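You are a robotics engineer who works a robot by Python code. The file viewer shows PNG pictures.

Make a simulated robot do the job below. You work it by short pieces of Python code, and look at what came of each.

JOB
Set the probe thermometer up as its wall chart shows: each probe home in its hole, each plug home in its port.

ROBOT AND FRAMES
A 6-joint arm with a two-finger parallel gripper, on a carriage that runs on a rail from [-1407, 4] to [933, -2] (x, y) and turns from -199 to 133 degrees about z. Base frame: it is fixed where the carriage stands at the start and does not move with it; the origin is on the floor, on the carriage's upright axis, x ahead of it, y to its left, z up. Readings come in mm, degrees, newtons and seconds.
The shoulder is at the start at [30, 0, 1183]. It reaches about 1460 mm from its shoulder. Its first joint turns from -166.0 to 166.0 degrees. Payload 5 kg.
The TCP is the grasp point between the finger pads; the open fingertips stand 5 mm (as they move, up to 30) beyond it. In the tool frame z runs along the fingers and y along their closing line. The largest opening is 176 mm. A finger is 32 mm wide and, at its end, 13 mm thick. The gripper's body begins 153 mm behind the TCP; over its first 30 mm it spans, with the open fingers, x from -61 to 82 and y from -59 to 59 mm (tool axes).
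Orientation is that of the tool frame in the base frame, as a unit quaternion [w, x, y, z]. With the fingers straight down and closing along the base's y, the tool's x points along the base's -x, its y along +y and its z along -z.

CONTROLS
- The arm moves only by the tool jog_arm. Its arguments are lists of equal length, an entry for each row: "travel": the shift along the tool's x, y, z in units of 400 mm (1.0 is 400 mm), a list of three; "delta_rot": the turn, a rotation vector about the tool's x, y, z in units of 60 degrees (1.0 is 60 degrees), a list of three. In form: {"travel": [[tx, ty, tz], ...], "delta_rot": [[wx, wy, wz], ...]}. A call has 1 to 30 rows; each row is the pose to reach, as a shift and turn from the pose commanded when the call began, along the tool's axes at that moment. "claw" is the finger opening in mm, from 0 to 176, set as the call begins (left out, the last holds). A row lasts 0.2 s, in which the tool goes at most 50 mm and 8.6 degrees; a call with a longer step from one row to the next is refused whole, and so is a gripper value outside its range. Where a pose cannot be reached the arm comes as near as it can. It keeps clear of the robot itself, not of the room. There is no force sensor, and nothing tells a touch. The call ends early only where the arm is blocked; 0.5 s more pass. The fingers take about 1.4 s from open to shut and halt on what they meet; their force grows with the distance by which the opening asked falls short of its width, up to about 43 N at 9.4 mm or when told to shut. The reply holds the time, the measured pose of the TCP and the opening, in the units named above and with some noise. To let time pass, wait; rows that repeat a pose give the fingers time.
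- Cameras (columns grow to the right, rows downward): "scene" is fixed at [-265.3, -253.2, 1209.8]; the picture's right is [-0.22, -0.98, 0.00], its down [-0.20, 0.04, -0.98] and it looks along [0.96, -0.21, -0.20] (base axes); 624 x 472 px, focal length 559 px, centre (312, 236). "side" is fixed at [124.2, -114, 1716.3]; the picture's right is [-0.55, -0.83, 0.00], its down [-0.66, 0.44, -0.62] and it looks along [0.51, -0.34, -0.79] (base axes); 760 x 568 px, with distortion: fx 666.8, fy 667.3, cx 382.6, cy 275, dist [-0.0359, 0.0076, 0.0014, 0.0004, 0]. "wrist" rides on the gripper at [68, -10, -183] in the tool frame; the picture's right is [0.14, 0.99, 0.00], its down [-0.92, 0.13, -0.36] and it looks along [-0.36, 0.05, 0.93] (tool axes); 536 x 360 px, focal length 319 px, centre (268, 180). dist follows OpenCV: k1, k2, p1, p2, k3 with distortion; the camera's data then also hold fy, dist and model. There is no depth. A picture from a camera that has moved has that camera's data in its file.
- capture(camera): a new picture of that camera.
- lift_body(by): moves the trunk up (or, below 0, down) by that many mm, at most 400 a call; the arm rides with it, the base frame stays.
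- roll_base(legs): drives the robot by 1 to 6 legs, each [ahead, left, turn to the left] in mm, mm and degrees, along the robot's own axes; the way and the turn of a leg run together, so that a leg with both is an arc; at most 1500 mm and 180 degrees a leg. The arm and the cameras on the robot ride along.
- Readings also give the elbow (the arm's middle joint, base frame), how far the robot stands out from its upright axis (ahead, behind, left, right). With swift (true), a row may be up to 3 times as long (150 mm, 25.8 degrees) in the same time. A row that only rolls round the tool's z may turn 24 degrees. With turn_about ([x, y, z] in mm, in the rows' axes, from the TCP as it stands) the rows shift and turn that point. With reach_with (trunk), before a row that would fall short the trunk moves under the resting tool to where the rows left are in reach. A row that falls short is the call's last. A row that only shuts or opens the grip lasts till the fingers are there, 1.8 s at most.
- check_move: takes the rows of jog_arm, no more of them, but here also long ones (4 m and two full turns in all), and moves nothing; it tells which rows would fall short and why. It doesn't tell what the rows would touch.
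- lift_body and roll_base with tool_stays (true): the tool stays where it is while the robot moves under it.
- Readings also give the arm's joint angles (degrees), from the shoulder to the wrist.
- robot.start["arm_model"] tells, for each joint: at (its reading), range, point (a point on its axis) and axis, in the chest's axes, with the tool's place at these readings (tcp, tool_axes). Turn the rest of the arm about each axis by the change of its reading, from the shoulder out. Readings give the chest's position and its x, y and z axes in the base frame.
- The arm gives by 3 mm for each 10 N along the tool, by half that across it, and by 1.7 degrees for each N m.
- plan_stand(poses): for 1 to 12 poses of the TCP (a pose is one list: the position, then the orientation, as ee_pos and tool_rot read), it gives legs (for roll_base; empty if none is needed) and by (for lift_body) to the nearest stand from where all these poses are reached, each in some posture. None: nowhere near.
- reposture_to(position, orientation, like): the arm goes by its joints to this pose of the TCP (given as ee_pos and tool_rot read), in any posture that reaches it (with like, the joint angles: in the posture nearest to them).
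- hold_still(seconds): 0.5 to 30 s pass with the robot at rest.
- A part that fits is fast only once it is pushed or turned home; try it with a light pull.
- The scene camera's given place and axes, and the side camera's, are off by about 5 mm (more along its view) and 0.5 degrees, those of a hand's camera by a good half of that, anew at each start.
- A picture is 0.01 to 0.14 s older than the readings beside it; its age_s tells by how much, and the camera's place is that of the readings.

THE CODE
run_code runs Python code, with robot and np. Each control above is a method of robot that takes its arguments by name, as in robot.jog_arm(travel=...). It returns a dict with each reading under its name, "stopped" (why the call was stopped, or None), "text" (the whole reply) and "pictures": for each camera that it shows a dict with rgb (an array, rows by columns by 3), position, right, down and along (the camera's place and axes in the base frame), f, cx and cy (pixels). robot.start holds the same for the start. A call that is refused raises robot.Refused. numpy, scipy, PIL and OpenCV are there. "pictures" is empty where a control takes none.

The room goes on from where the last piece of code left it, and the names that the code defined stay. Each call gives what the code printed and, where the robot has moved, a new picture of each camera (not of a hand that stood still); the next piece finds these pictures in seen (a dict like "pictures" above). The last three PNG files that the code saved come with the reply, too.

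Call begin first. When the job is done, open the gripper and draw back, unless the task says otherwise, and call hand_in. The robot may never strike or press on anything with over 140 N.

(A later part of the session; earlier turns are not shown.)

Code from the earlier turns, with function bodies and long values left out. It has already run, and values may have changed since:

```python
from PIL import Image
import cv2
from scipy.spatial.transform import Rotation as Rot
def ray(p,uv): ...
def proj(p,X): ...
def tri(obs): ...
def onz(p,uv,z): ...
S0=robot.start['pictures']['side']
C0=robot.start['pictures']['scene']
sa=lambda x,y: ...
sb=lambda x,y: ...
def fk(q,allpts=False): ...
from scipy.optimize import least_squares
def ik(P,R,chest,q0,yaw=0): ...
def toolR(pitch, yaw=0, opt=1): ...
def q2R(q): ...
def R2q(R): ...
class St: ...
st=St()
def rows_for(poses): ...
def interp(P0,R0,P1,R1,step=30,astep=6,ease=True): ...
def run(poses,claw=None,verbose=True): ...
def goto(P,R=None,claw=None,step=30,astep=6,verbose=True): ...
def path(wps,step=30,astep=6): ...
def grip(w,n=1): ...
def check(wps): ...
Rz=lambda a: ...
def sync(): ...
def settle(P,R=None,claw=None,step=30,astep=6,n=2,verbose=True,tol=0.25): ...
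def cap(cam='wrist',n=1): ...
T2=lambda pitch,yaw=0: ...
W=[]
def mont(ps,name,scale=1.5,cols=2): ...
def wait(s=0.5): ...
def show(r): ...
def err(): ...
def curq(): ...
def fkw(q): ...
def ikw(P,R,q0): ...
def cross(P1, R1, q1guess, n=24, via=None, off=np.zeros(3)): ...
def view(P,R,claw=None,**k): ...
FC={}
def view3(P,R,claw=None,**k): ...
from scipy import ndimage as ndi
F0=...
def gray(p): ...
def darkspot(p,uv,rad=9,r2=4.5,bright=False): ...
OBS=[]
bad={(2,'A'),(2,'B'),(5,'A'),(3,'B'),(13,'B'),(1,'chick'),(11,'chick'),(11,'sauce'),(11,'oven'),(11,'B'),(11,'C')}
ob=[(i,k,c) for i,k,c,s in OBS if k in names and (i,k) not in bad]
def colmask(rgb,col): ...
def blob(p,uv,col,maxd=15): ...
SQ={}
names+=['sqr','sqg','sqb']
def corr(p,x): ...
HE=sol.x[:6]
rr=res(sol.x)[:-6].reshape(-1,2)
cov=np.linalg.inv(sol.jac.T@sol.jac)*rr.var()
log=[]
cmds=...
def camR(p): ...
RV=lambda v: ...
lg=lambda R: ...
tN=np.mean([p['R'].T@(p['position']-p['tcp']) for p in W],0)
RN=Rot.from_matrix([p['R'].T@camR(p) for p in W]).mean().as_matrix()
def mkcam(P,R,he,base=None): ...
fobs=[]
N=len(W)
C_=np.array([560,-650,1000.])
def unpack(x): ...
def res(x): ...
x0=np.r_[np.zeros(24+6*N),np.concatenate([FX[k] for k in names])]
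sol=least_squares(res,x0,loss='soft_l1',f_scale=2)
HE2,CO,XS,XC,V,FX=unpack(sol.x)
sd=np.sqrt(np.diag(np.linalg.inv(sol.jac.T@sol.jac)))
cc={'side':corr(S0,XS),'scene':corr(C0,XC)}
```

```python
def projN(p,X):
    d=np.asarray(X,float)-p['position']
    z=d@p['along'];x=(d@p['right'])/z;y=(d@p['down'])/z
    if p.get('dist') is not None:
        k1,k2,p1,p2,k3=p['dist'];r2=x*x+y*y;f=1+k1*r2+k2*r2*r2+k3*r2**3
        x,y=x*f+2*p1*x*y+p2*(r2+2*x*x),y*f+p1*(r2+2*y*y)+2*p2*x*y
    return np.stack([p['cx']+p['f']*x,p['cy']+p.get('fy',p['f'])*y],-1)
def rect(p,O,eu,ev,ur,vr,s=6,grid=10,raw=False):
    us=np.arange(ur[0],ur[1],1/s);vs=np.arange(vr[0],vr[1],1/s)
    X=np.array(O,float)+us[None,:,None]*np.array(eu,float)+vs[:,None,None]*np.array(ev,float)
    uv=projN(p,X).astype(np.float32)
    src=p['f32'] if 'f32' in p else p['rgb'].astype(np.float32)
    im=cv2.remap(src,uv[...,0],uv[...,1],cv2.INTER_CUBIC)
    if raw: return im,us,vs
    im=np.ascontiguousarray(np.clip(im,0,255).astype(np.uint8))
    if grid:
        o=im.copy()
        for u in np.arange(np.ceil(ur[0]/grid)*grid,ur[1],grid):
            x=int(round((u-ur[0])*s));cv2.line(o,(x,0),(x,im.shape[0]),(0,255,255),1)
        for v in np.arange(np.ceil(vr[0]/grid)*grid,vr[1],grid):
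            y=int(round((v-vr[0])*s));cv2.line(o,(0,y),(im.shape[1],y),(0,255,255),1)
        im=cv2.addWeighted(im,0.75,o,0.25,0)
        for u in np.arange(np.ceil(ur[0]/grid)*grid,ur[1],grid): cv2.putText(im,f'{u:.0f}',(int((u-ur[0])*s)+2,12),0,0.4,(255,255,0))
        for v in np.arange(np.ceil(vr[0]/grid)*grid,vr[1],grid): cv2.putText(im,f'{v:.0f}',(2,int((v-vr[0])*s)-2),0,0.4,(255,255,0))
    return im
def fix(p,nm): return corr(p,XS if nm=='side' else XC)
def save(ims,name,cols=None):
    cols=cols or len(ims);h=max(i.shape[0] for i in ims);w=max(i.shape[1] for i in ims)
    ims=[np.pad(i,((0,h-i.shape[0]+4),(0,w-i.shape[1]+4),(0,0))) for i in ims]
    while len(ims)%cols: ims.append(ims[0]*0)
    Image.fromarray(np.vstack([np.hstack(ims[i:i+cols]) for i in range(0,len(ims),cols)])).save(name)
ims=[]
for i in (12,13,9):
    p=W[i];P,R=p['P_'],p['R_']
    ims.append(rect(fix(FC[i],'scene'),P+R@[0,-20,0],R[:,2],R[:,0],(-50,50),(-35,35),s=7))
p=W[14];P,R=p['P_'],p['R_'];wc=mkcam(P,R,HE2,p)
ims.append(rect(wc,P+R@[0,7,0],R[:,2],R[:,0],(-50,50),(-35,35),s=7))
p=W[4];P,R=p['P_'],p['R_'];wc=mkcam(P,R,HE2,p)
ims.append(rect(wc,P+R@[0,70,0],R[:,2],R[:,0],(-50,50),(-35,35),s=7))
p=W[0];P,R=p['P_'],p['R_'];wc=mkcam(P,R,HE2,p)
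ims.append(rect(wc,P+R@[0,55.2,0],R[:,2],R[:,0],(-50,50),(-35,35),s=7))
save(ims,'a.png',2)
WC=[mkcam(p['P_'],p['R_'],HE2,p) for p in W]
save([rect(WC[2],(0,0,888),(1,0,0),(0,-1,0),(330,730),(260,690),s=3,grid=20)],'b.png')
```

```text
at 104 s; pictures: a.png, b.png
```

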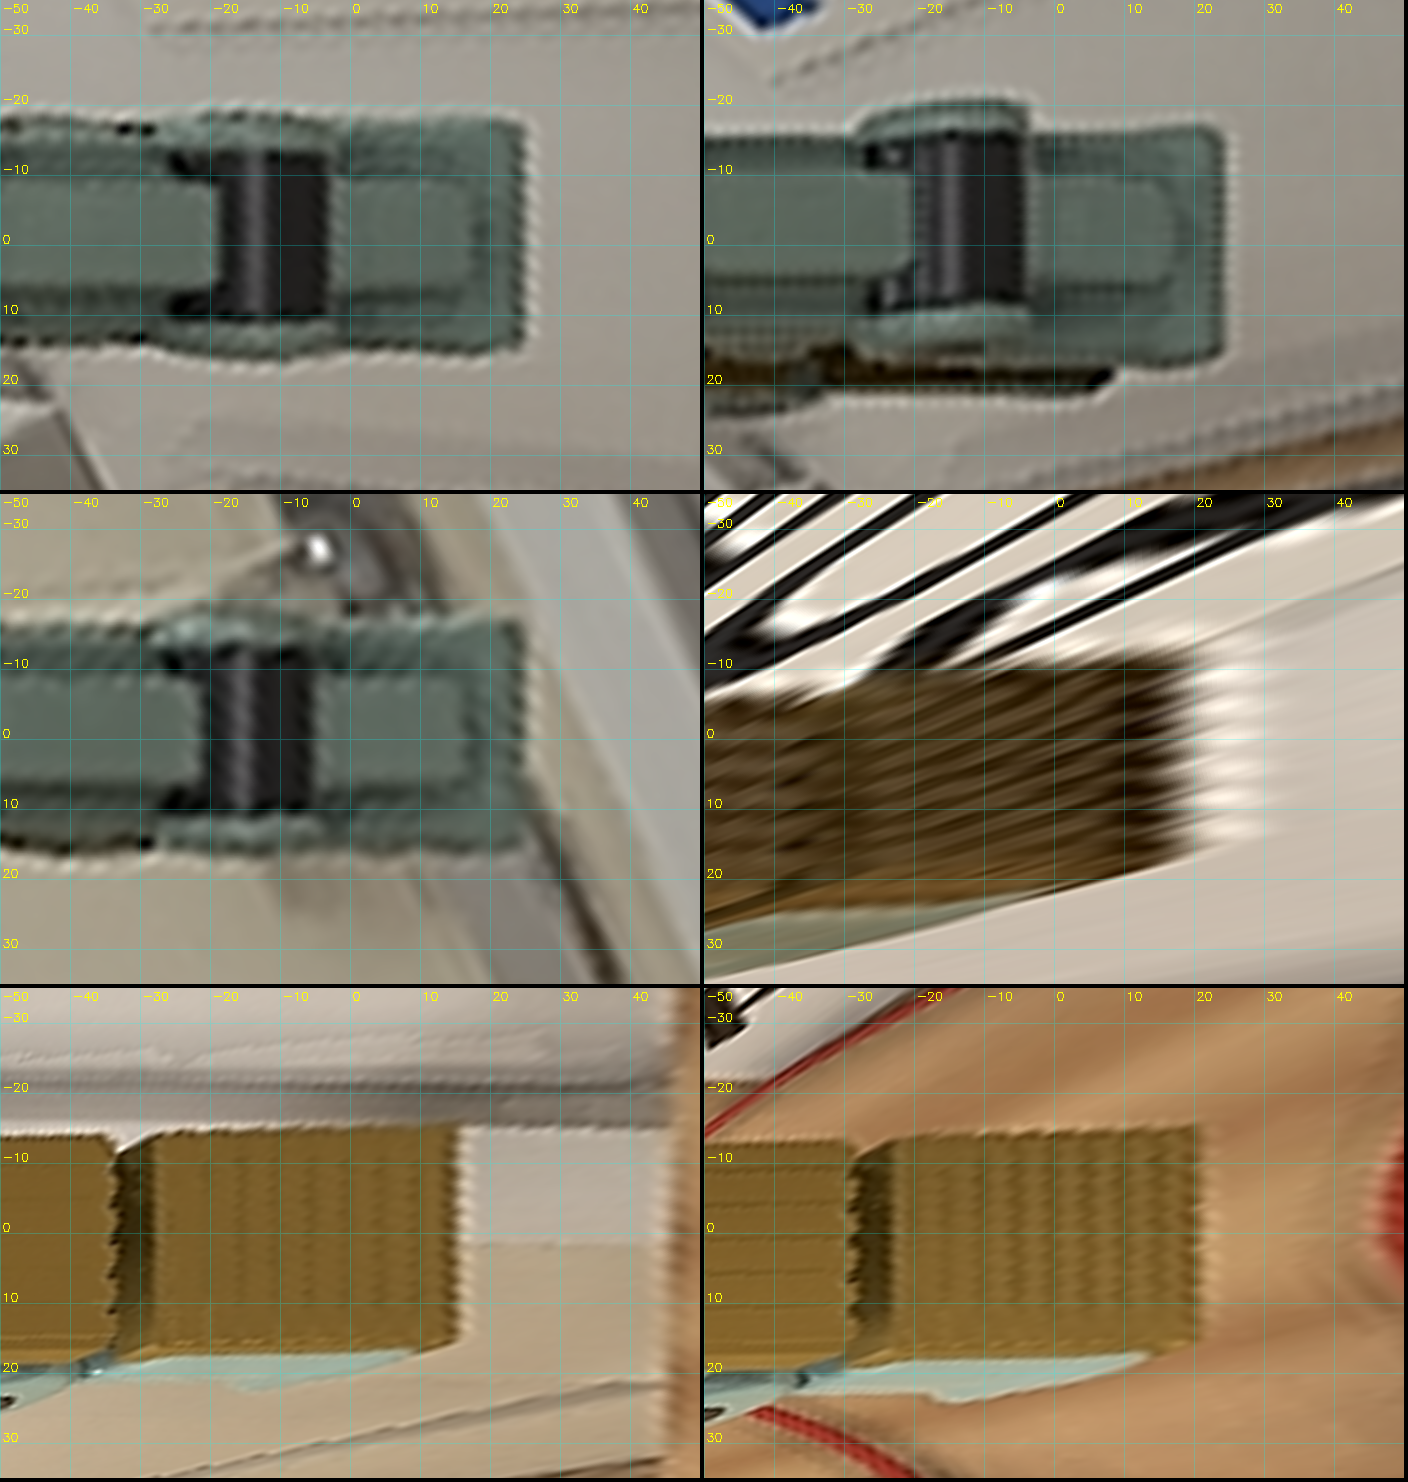

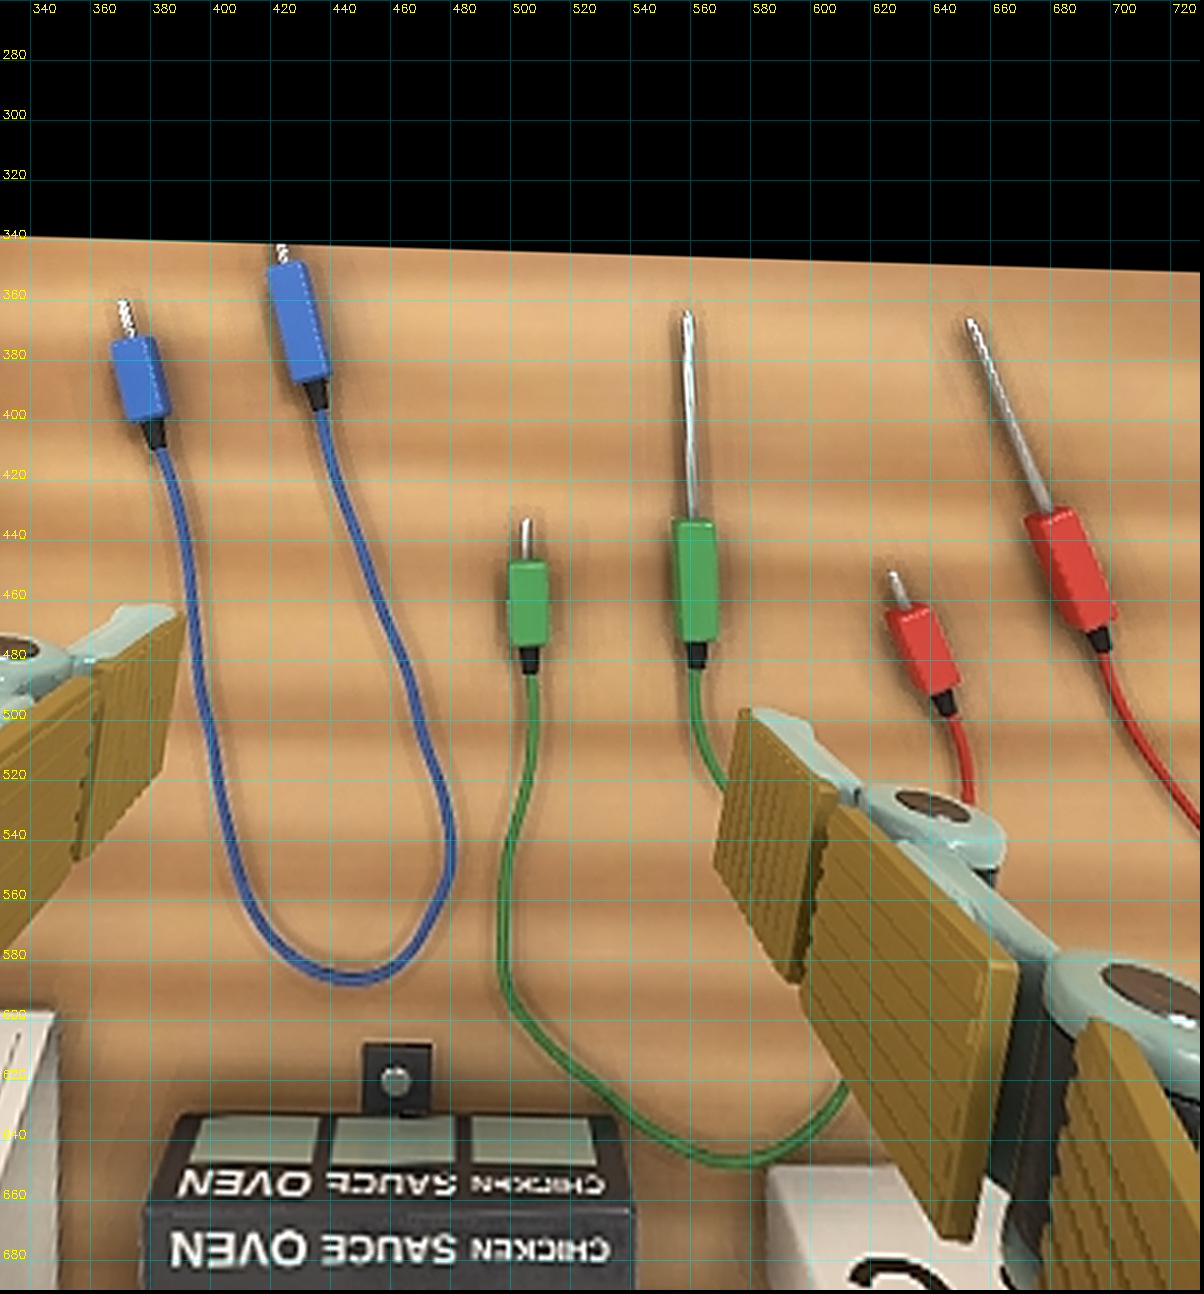

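```python
E=RV(CO[3:]);st.P=C_+E@(st.P-C_)+CO[:3];st.R=E@st.R
_cap=cap
def cap(cam='wrist',n=3):
    p=_cap(cam,n);p['cP']=st.P.copy();p['cR']=st.R.copy()
    if cam!='wrist': return fix(p,cam)
    # fused tool pose: command, reading, camera data
    Rb=camR(p)@RN.T;Pb=p['position']-st.R@tN
    p['P_']=0.6*st.P+0.2*p['tcp']+0.2*Pb
    p['R_']=Rot.from_matrix([st.R,p['R'],Rb]).mean(weights=[.7,.15,.15]).as_matrix()
    return mkcam(p['P_'],p['R_'],HE2,p)
ZT=880.8;ZA=ZT+6.5;LF=26.
def grasp_pose(front,yaw,th,back=3.,clear=1.0):
    # front: xy of the body's front face centre; yaw: tip direction from +y, ccw
    R=T2(-th,yaw);a=Rz(yaw)@[0,1,0]
    fc=np.r_[front[:2],0]-a*back;fc[2]=ZT+clear+32*np.sin(np.radians(th))
    return fc-R@[16,0,LF],R
goto((560,-600,1060),T2(62),verbose=False)
P,R=grasp_pose(np.array([505.5,-447]),1.5,16)
ps,qs=cross(P+[0,0,110],R,[130,35,115,-15,42,-25]);print(qs[[0,8,16,-1]]);check(ps)
run(ps,claw=32)
goto(P+[0,0,35],R);wait();p=cap()
save([rect(p,(0,0,ZT+13),(1,0,0),(0,-1,0),(480,590),(400,500),s=10,grid=5),rect(p,(0,0,ZA),(1,0,0),(0,-1,0),(480,590),(350,460),s=8,grid=5)],'a.png')
```

```text
[[141.42  34.08 139.54 -53.19 -54.65   2.97]
 [132.46  25.17 136.17 -39.38 -18.36  -8.6 ]
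 [126.57  26.27 124.72 -25.58  17.94 -20.16]
 [128.33  34.35 109.1  -13.49  49.69 -30.29]]
every row is in reach
at [ 506.5 -473.8 1021.6] err [ 0.33 -1.26  0.4 ] [ 0.1   0.14 -0.17] w 32.4 q [128.2, 34.4, 0.0, 109.0, -13.6, 49.7, -30.0] t 110.8
at [ 508.2 -471.9  946. ] err [ 2.03  0.64 -0.2 ] [0.02 0.2  0.  ] w 32.4 q [128.2, 39.7, 0.0, 111.0, -15.4, 42.6, -27.5] t 112.5
at 113 s; pictures: scene, wrist, side
```

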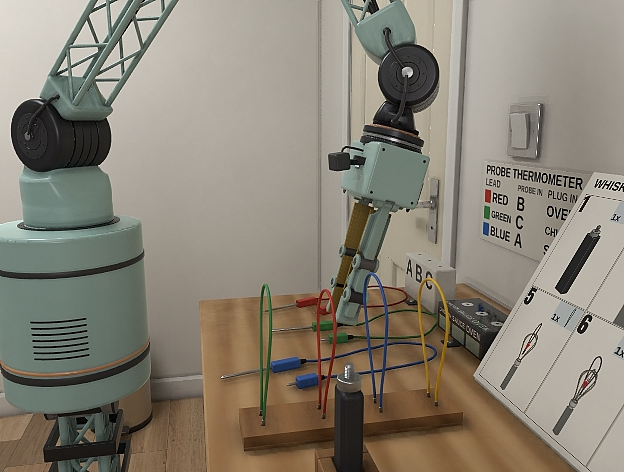

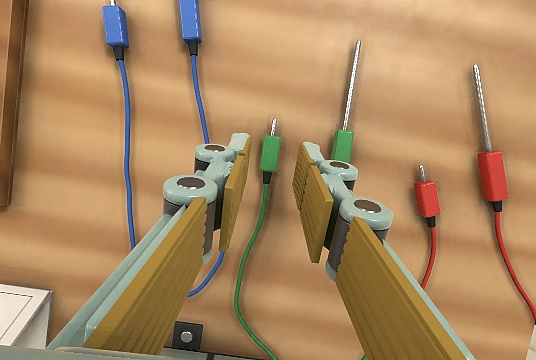

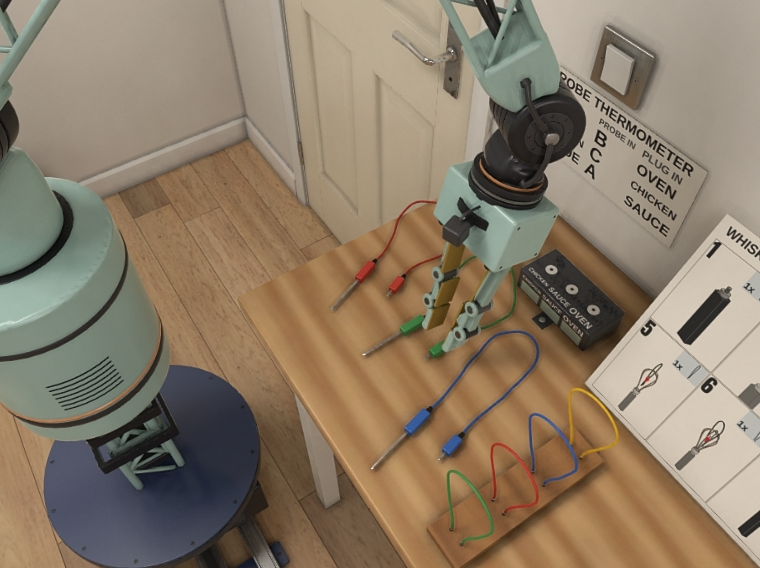

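View /workdir/runs/start0/a.png

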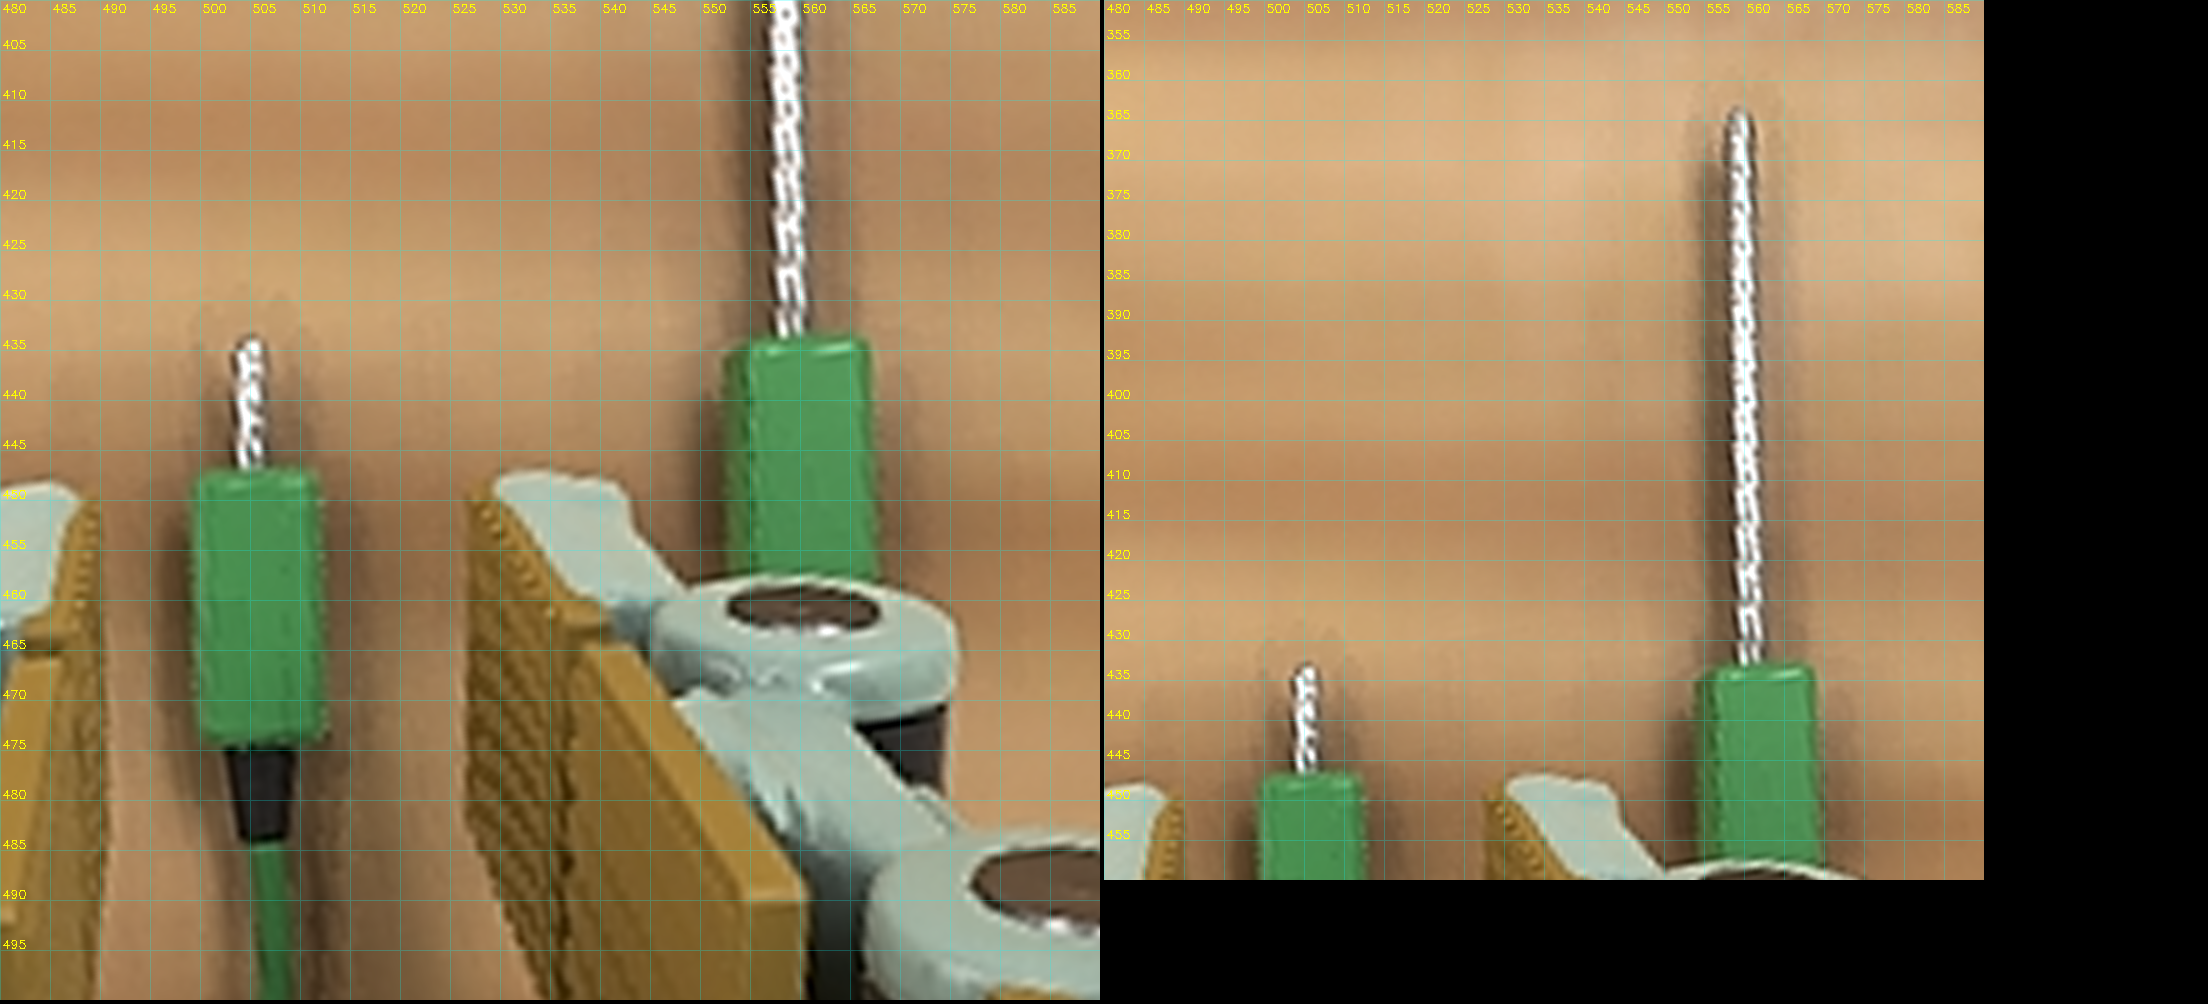

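```python
P,R=grasp_pose(np.array([505.4,-446.9]),1.6,16,back=2.5,clear=1.2)
goto(P+[0,0,8],R,step=15);goto(P,R,step=4);wait();p=cap();c=cap('scene');s=cap('side')
save([rect(p,(0,0,ZT+13),(1,0,0),(0,-1,0),(470,540),(420,500),s=9,grid=5),rect(c,(505.4-20,0,0),(0,-1,0),(0,0,-1),(420,510),(-940,-865),s=9,grid=5)],'a.png')
```

```text
at [ 507.2 -471.6  920.2] err [1.1  0.34 0.8 ] [ 0.1   0.12 -0.11] w 32.4 q [128.2, 41.7, 0.0, 111.3, -16.1, 40.5, -26.5] t 113.9
at [ 505.7 -471.   912.1] err [-0.4   0.94  0.7 ] [-0.07  0.13 -0.19] w 32.4 q [128.3, 42.3, 0.0, 111.3, -16.3, 39.9, -26.4] t 114.8
at 115 s; pictures: scene, wrist, side, a.png
```

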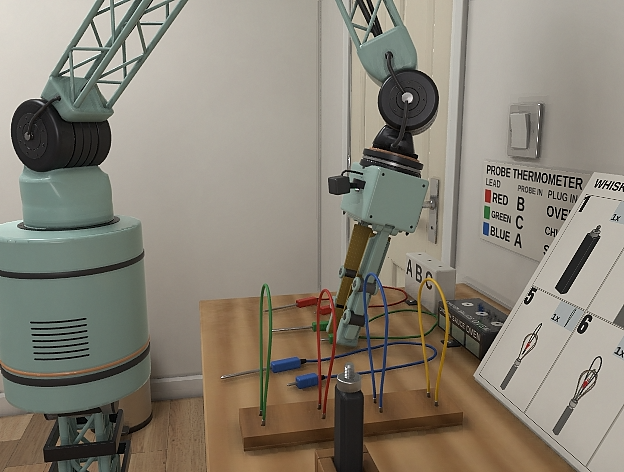

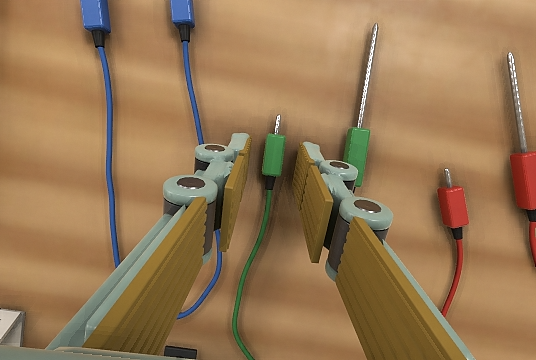

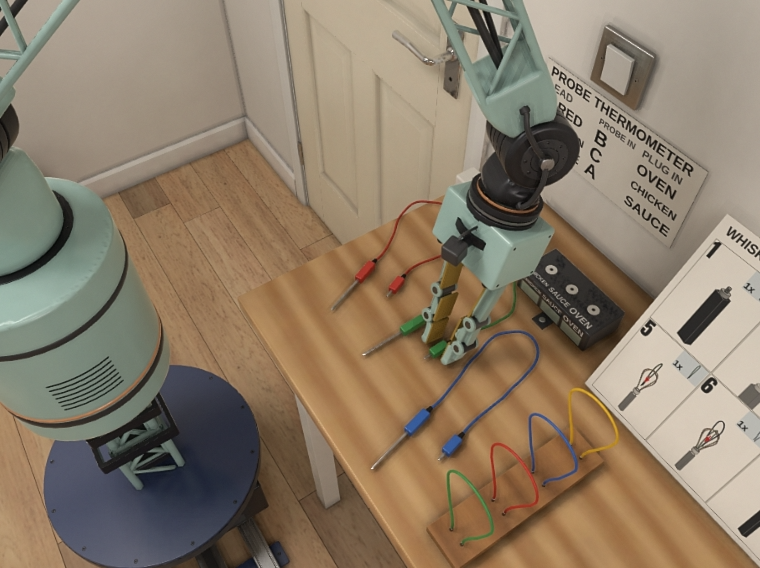

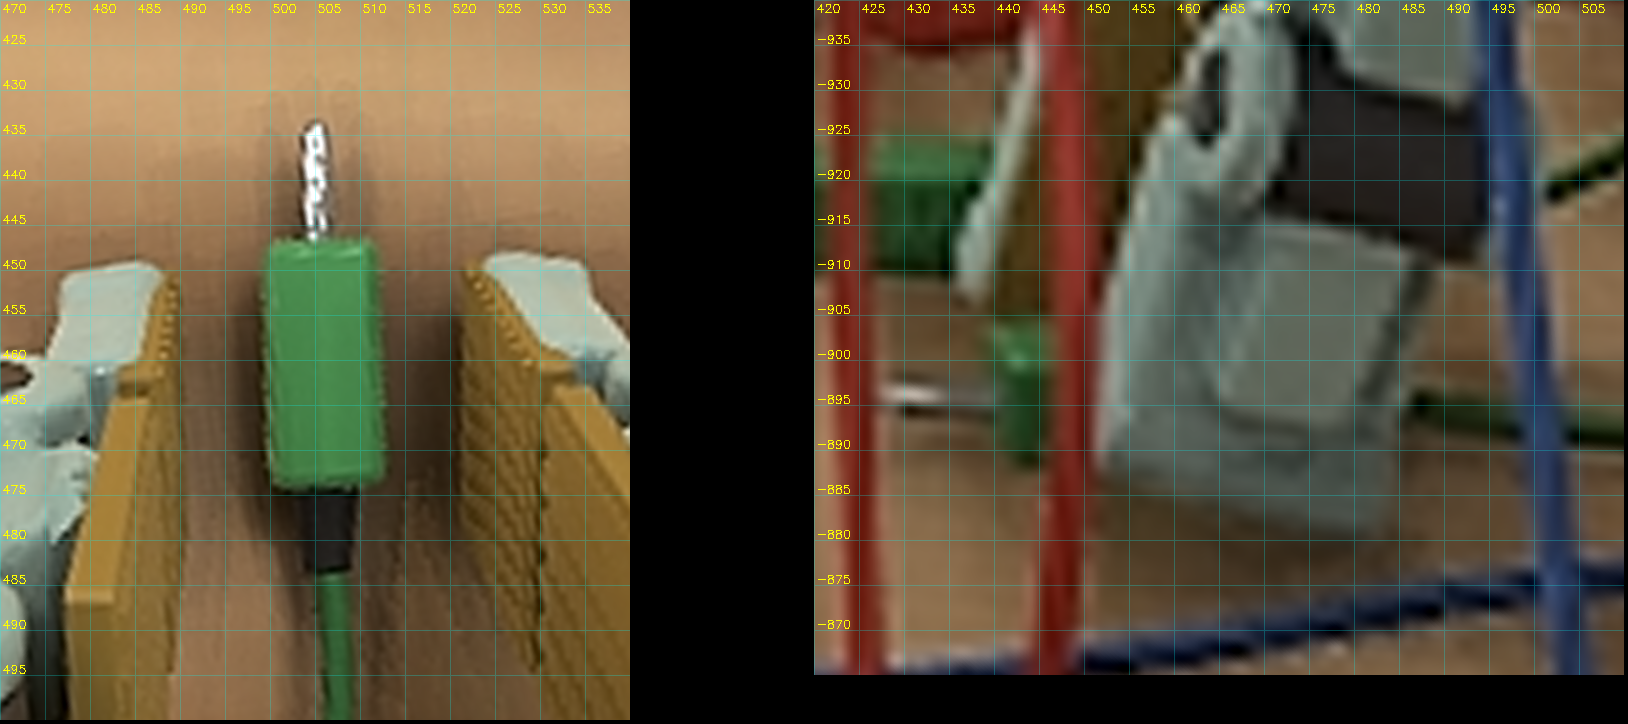

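```python
G={}
def record(name,front,yaw,p):
    # part's front-face centre and axis in the tool frame, from the moment of grasp
    P,R=p['P_'],p['R_']
    G['front']=R.T@(np.r_[front[:2],ZA]-P);G['axis']=R.T@(Rz(yaw)@[0,1,0]);G['name']=name
    print(G)
def toolview(p,s=9,xr=(-25,55)):
    P,R=p['P_'],p['R_'];a=R@G['axis'];y=R[:,1]
    return rect(p,P+R@G['front'],y,-a,(-20,20),(-xr[1],-xr[0]+10),s=s,grid=5)
p_pre=p
grip(3);wait();p1=cap();print(st.last['gripper_width'])
record('gplug',np.array([505.4,-446.6]),1.6,p_pre)
goto(st.P+[0,0,30],step=8);wait();p2=cap();c=cap('scene')
save([toolview(p_pre,xr=(-25,25)),toolview(p1,xr=(-25,25)),toolview(p2,xr=(-25,25)),rect(c,(505.4,0,0),(0,-1,0),(0,0,-1),(420,510),(-960,-885),s=7,grid=5)],'a.png',4) if 0 else None
Image.fromarray(np.hstack([toolview(q,12,xr=(-25,25)) for q in(p_pre,p1,p2)])).save('a.png')
save([rect(c,(505.4,0,0),(0,-1,0),(0,0,-1),(420,510),(-960,-885),s=9,grid=5)],'b.png')
```

```text
at [ 505.7 -470.9  912.2] err [-0.4   1.04  0.8 ] [-0.07  0.13 -0.19] w 12.7 q [128.4, 42.2, 0.0, 111.3, -16.2, 39.9, -26.5] t 116.0
12.7
{'front': array([17.27,  0.11, 30.62]), 'axis': array([ 0.96, -0.  ,  0.28]), 'name': 'gplug'}
at [ 506.4 -471.8  941.8] err [0.3  0.14 0.4 ] [-0.07  0.13 -0.19] w 12.7 q [128.4, 40.0, 0.0, 111.0, -15.4, 42.3, -27.6] t 117.8
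at 118 s; pictures: scene, wrist, side, a.png, b.png
```

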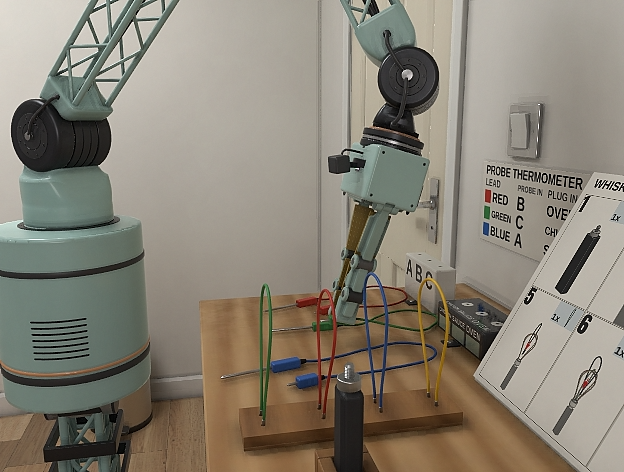

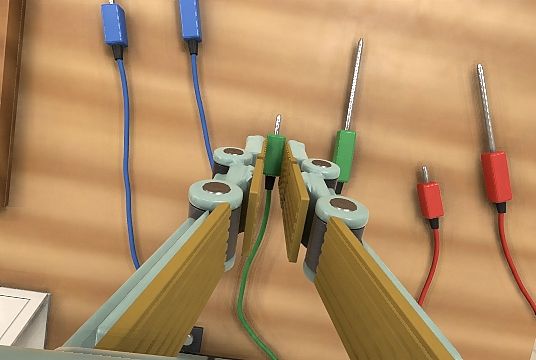

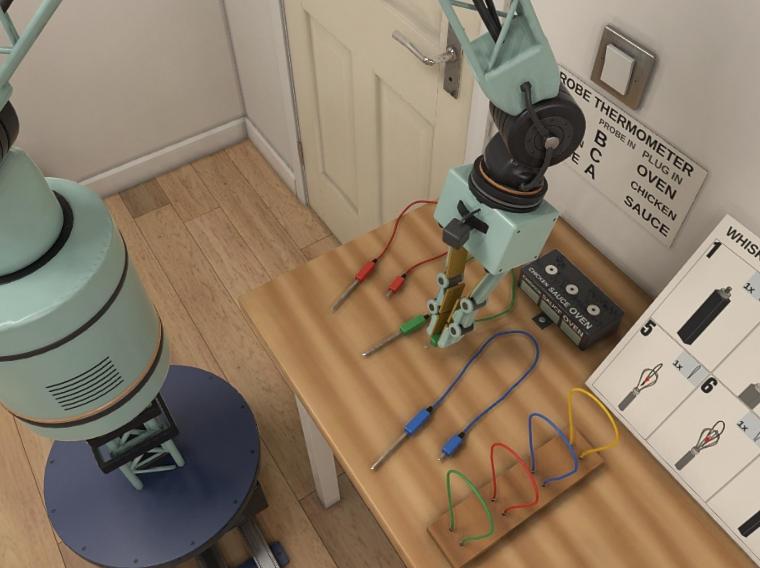

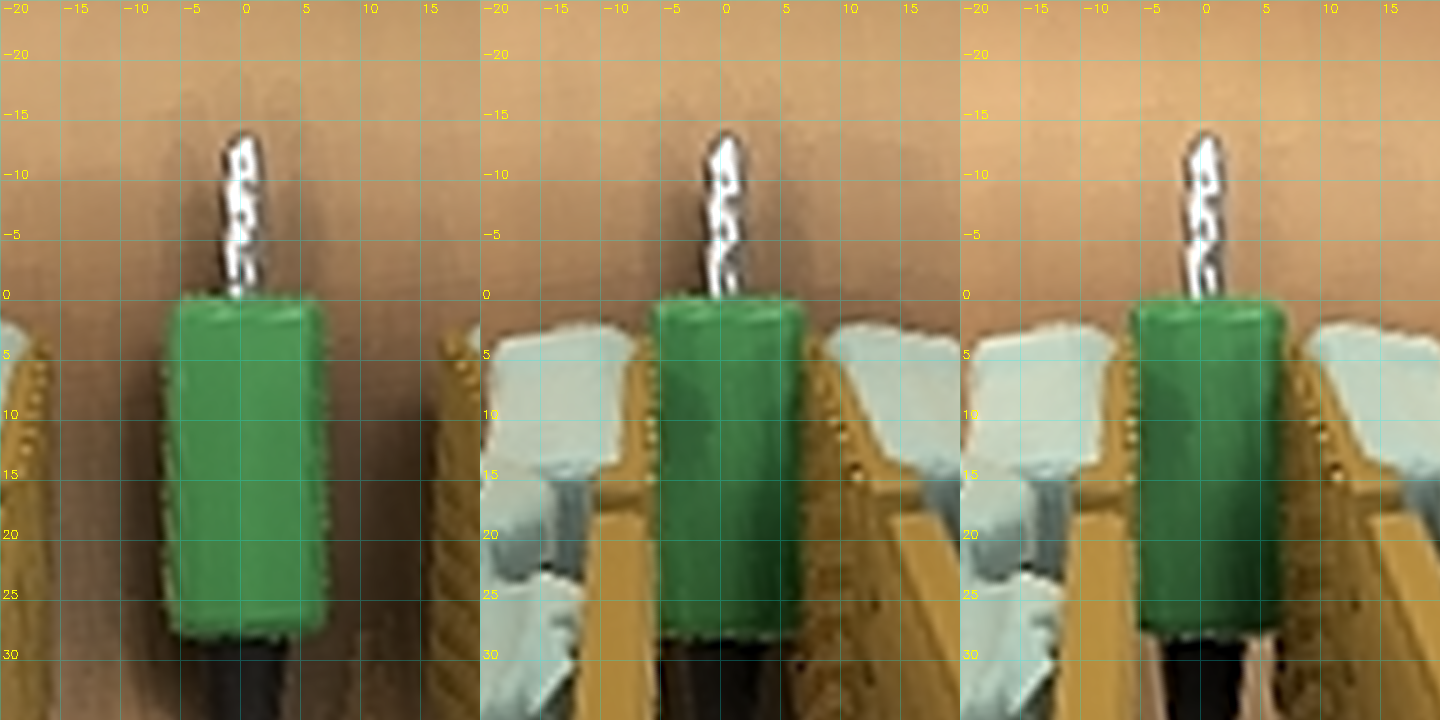

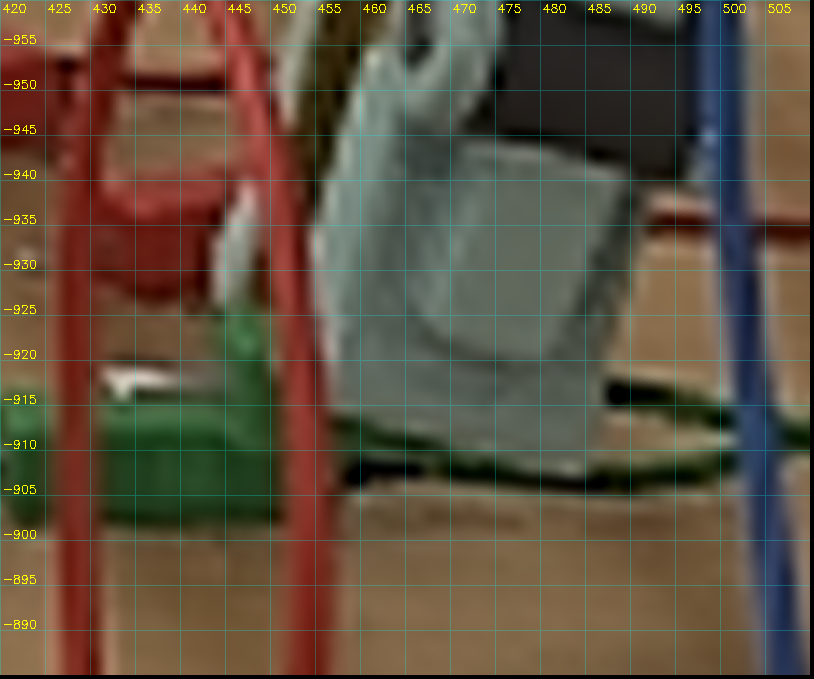

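```python
G['tip']=G['front']+14*G['axis'];G['tip'][1]=0.35;G['L']=14
def insR(yaw=0):
    th=np.degrees(np.arctan2(G['axis'][2],G['axis'][0]));return T2(90-th,yaw)
def tippose(X,R): return np.array(X,float)-R@G['tip'],R
goto(st.P+[0,0,50],step=15)
P,R=tippose((506.6,-570,1010),insR())
ps,qs=cross(P,R,[145,47,135,-54,-70,0],off=G['tip']);print(qs[[0,8,16,-1]]);check(ps)
run(ps)
```

```text
at [ 504.2 -473.2  992.1] err [-1.9  -1.26  0.7 ] [-0.07  0.13 -0.19] w 12.7 q [128.4, 36.5, 0.0, 109.8, -14.2, 46.8, -29.3] t 119.5
[[127.7   34.5  112.91 -16.17  41.78 -28.34]
 [130.45  25.52 131.92 -32.44   0.97 -19.59]
 [143.17  29.41 140.68 -48.7  -39.83 -10.84]
 [153.38  44.52 138.91 -62.94 -75.54  -3.18]]
every row is in reach
at [ 504.5 -544.4 1050.2] err [-1.75  0.93  1.16] [ 0.15 -0.05 -0.06] w 12.7 q [153.5, 44.5, 0.0, 138.7, -62.9, -75.3, -3.0] t 124.8
at 125 s; pictures: scene, wrist, side
```

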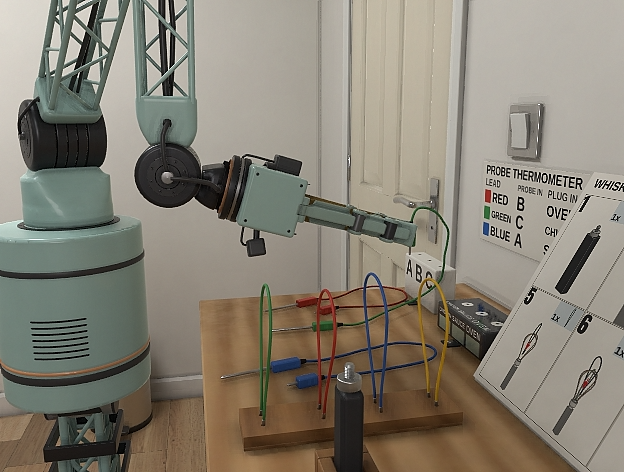

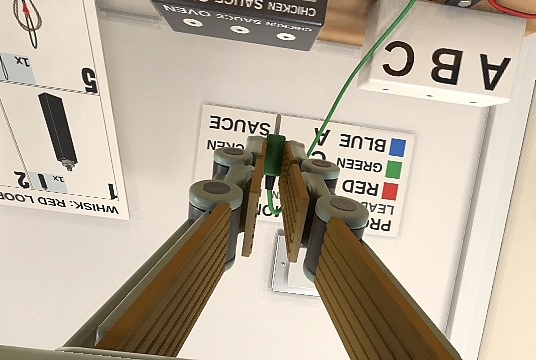

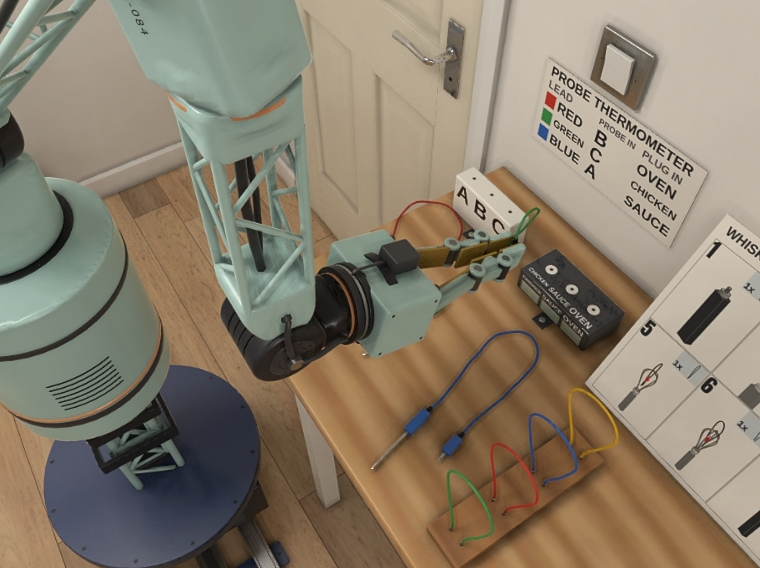

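```python
def align(H,ur=(-18,18),vr=(-35,12),s=14,name='a.png',n=3):
    global p,c,sd
    p=cap('wrist',n);c=cap('scene',n);sd=cap('side',n)
    ims=[rect(p,H,(1,0,0),(0,0,-1),ur,vr,s=s,grid=5),rect(c,H,(0,1,0),(0,0,-1),ur,vr,s=s,grid=5),rect(sd,H,(0.82,0.57,0) if 0 else perp(sd,H),(0,0,-1),ur,vr,s=s,grid=5)]
    save(ims,name)
    tip=p['P_']+p['R_']@G['tip'];print('predicted tip - hole',tip-H,'side dir',perp(sd,H))
def perp(cam,H):
    d=H-cam['position'];v=np.array([-d[1],d[0],0]);return v/np.linalg.norm(v)
H=FX['chick']
goto(*tippose(H+[0,0,60],insR()),step=15)
goto(*tippose(H+[0,0,10],insR()),step=10);wait()
align(H)
```

```text
at [ 505.4 -648.1 1025.4] err [-0.88 -1.49  0.5 ] [ 0.21  0.02 -0.11] w 12.7 q [143.9, 47.5, 0.0, 132.1, -54.2, -73.4, 0.3] t 126.7
at [ 505.3 -646.8  975.7] err [-0.98 -0.19  0.8 ] [ 0.1   0.03 -0.23] w 12.7 q [144.0, 52.7, 0.0, 131.1, -53.4, -76.1, -3.2] t 128.3
predicted tip - hole [-0.39 -0.24 10.3 ] side dir [0.82 0.57 0.  ]
at 129 s; pictures: scene, wrist, side, a.png
```

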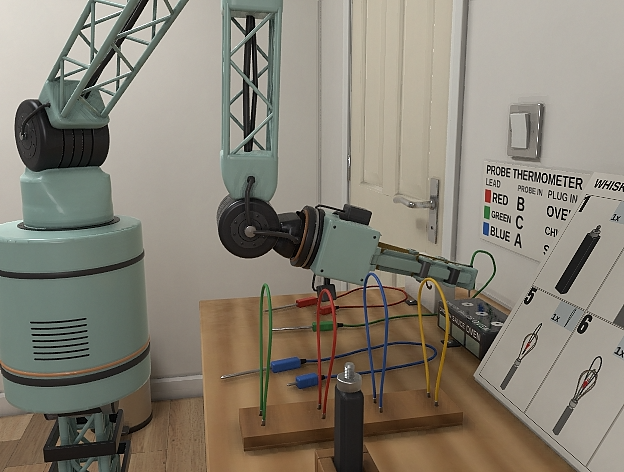

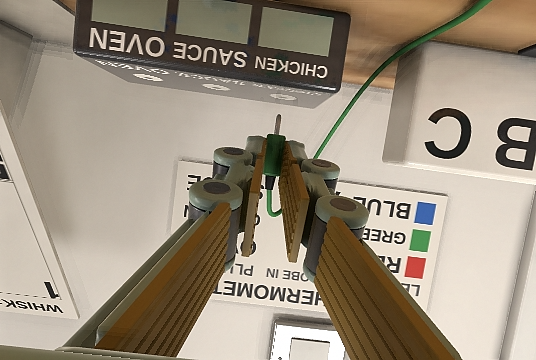

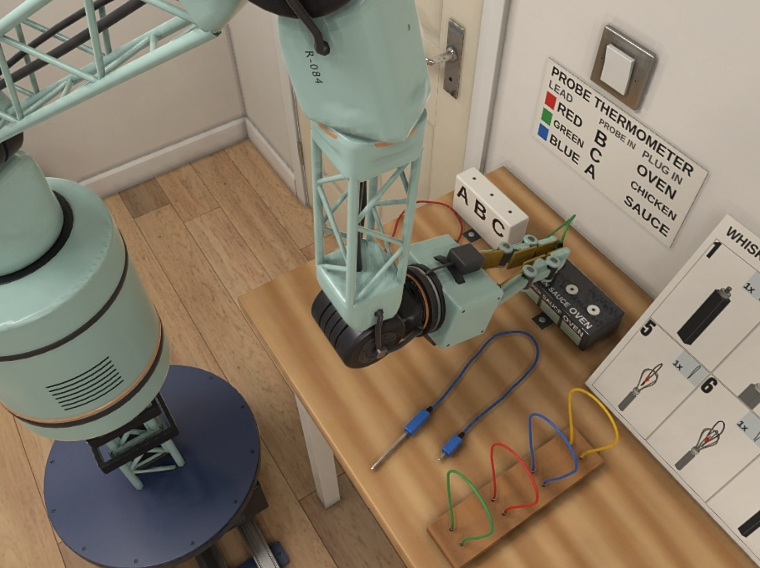

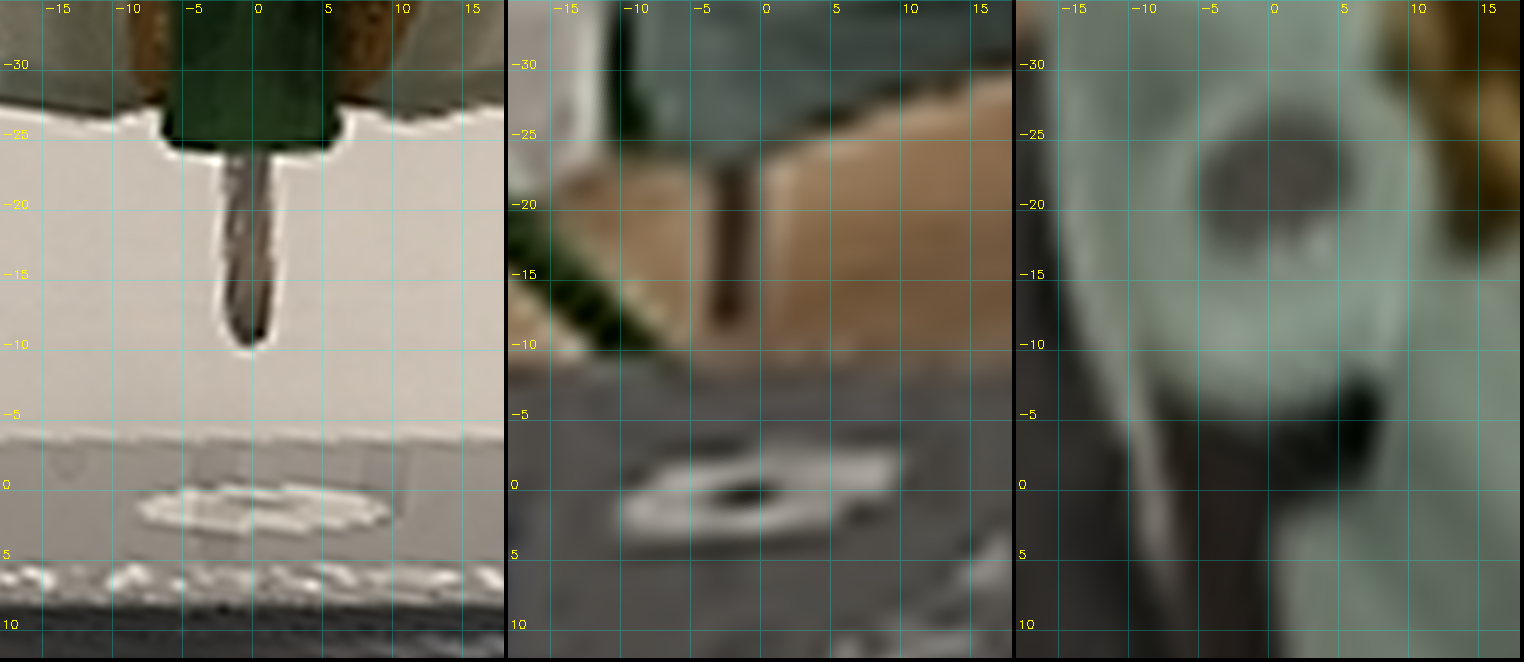

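```python
goto(st.P+[1.2,0.6,-7],step=4);wait()
align(H,n=4)
```

```text
at [ 506.9 -645.8  967.1] err [-0.58  0.21 -0.8 ] [ 0.21  0.05 -0.34] w 12.7 q [144.0, 53.5, 0.0, 131.1, -53.2, -76.5, -3.9] t 129.6
predicted tip - hole [0.87 0.67 3.07] side dir [0.82 0.57 0.  ]
at 130 s; pictures: scene, wrist, side, a.png
```

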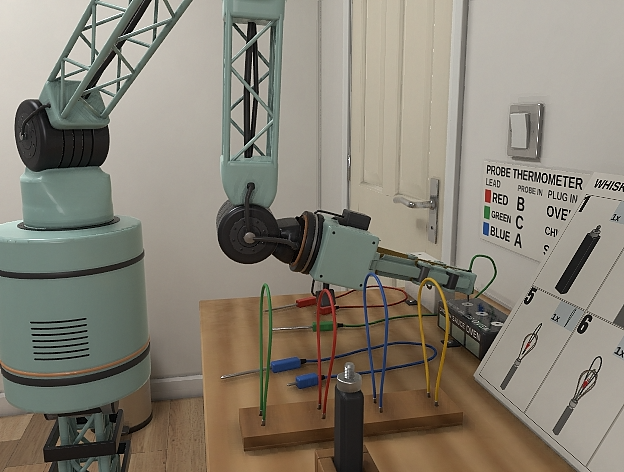

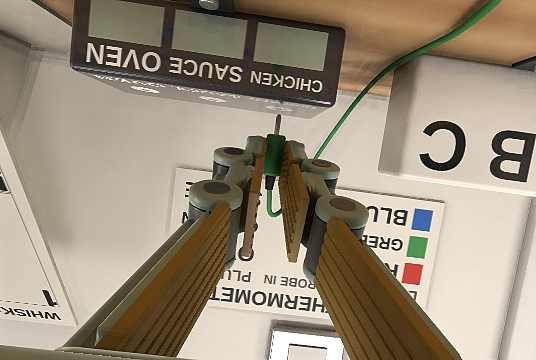

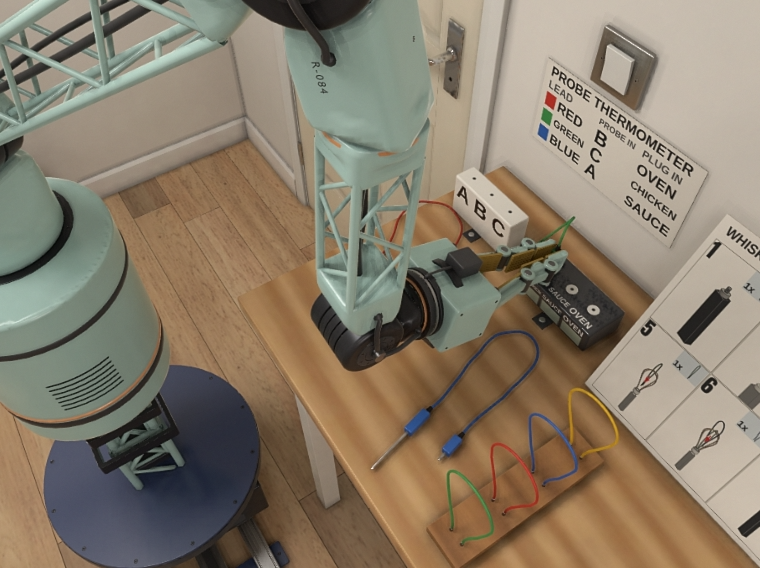

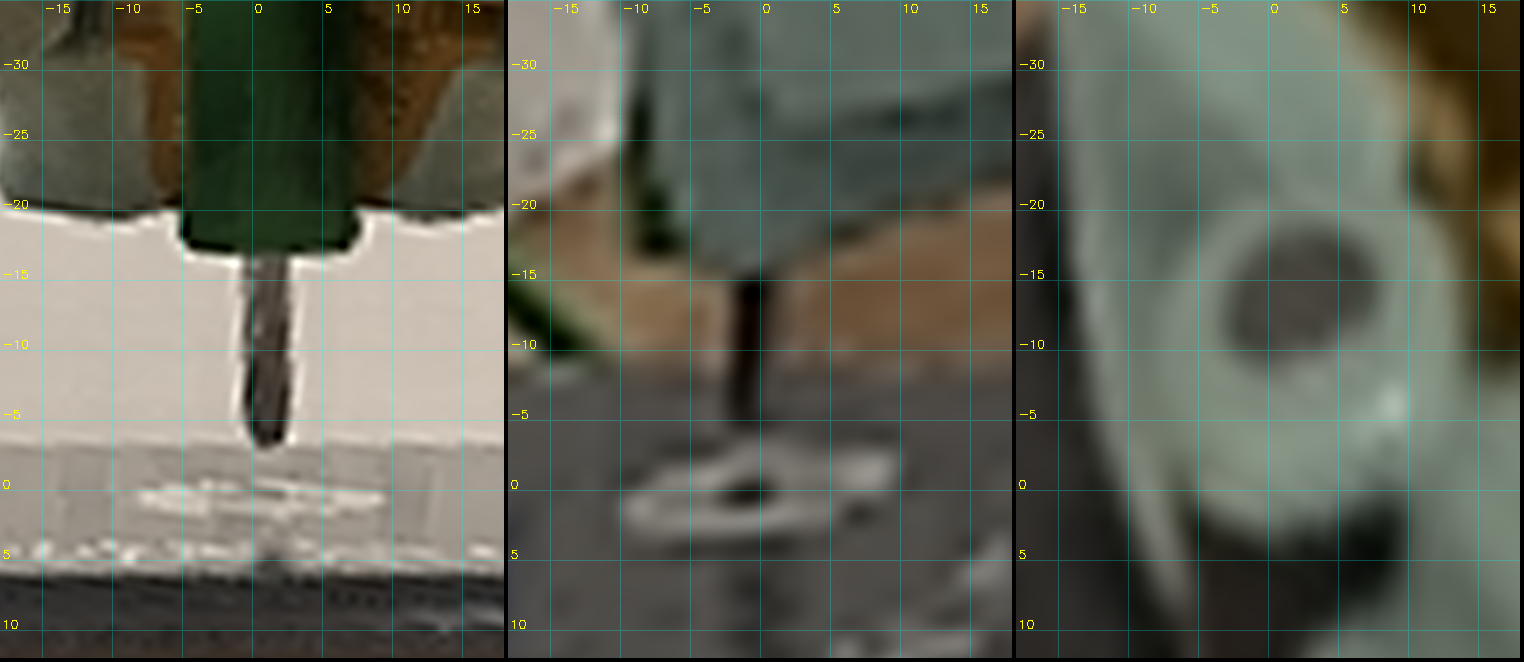

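```python
goto(st.P+[0,0,-7],step=2);wait()
align(H,n=2)
```

```text
at [ 506.6 -646.1  961.9] err [-0.88 -0.09  1.  ] [ 0.03  0.1  -0.28] w 12.7 q [144.0, 54.2, 0.0, 131.0, -53.0, -76.9, -4.4] t 131.2
predicted tip - hole [ 0.89  0.54 -3.61] side dir [0.82 0.57 0.  ]
at 132 s; pictures: scene, wrist, side, a.png
```

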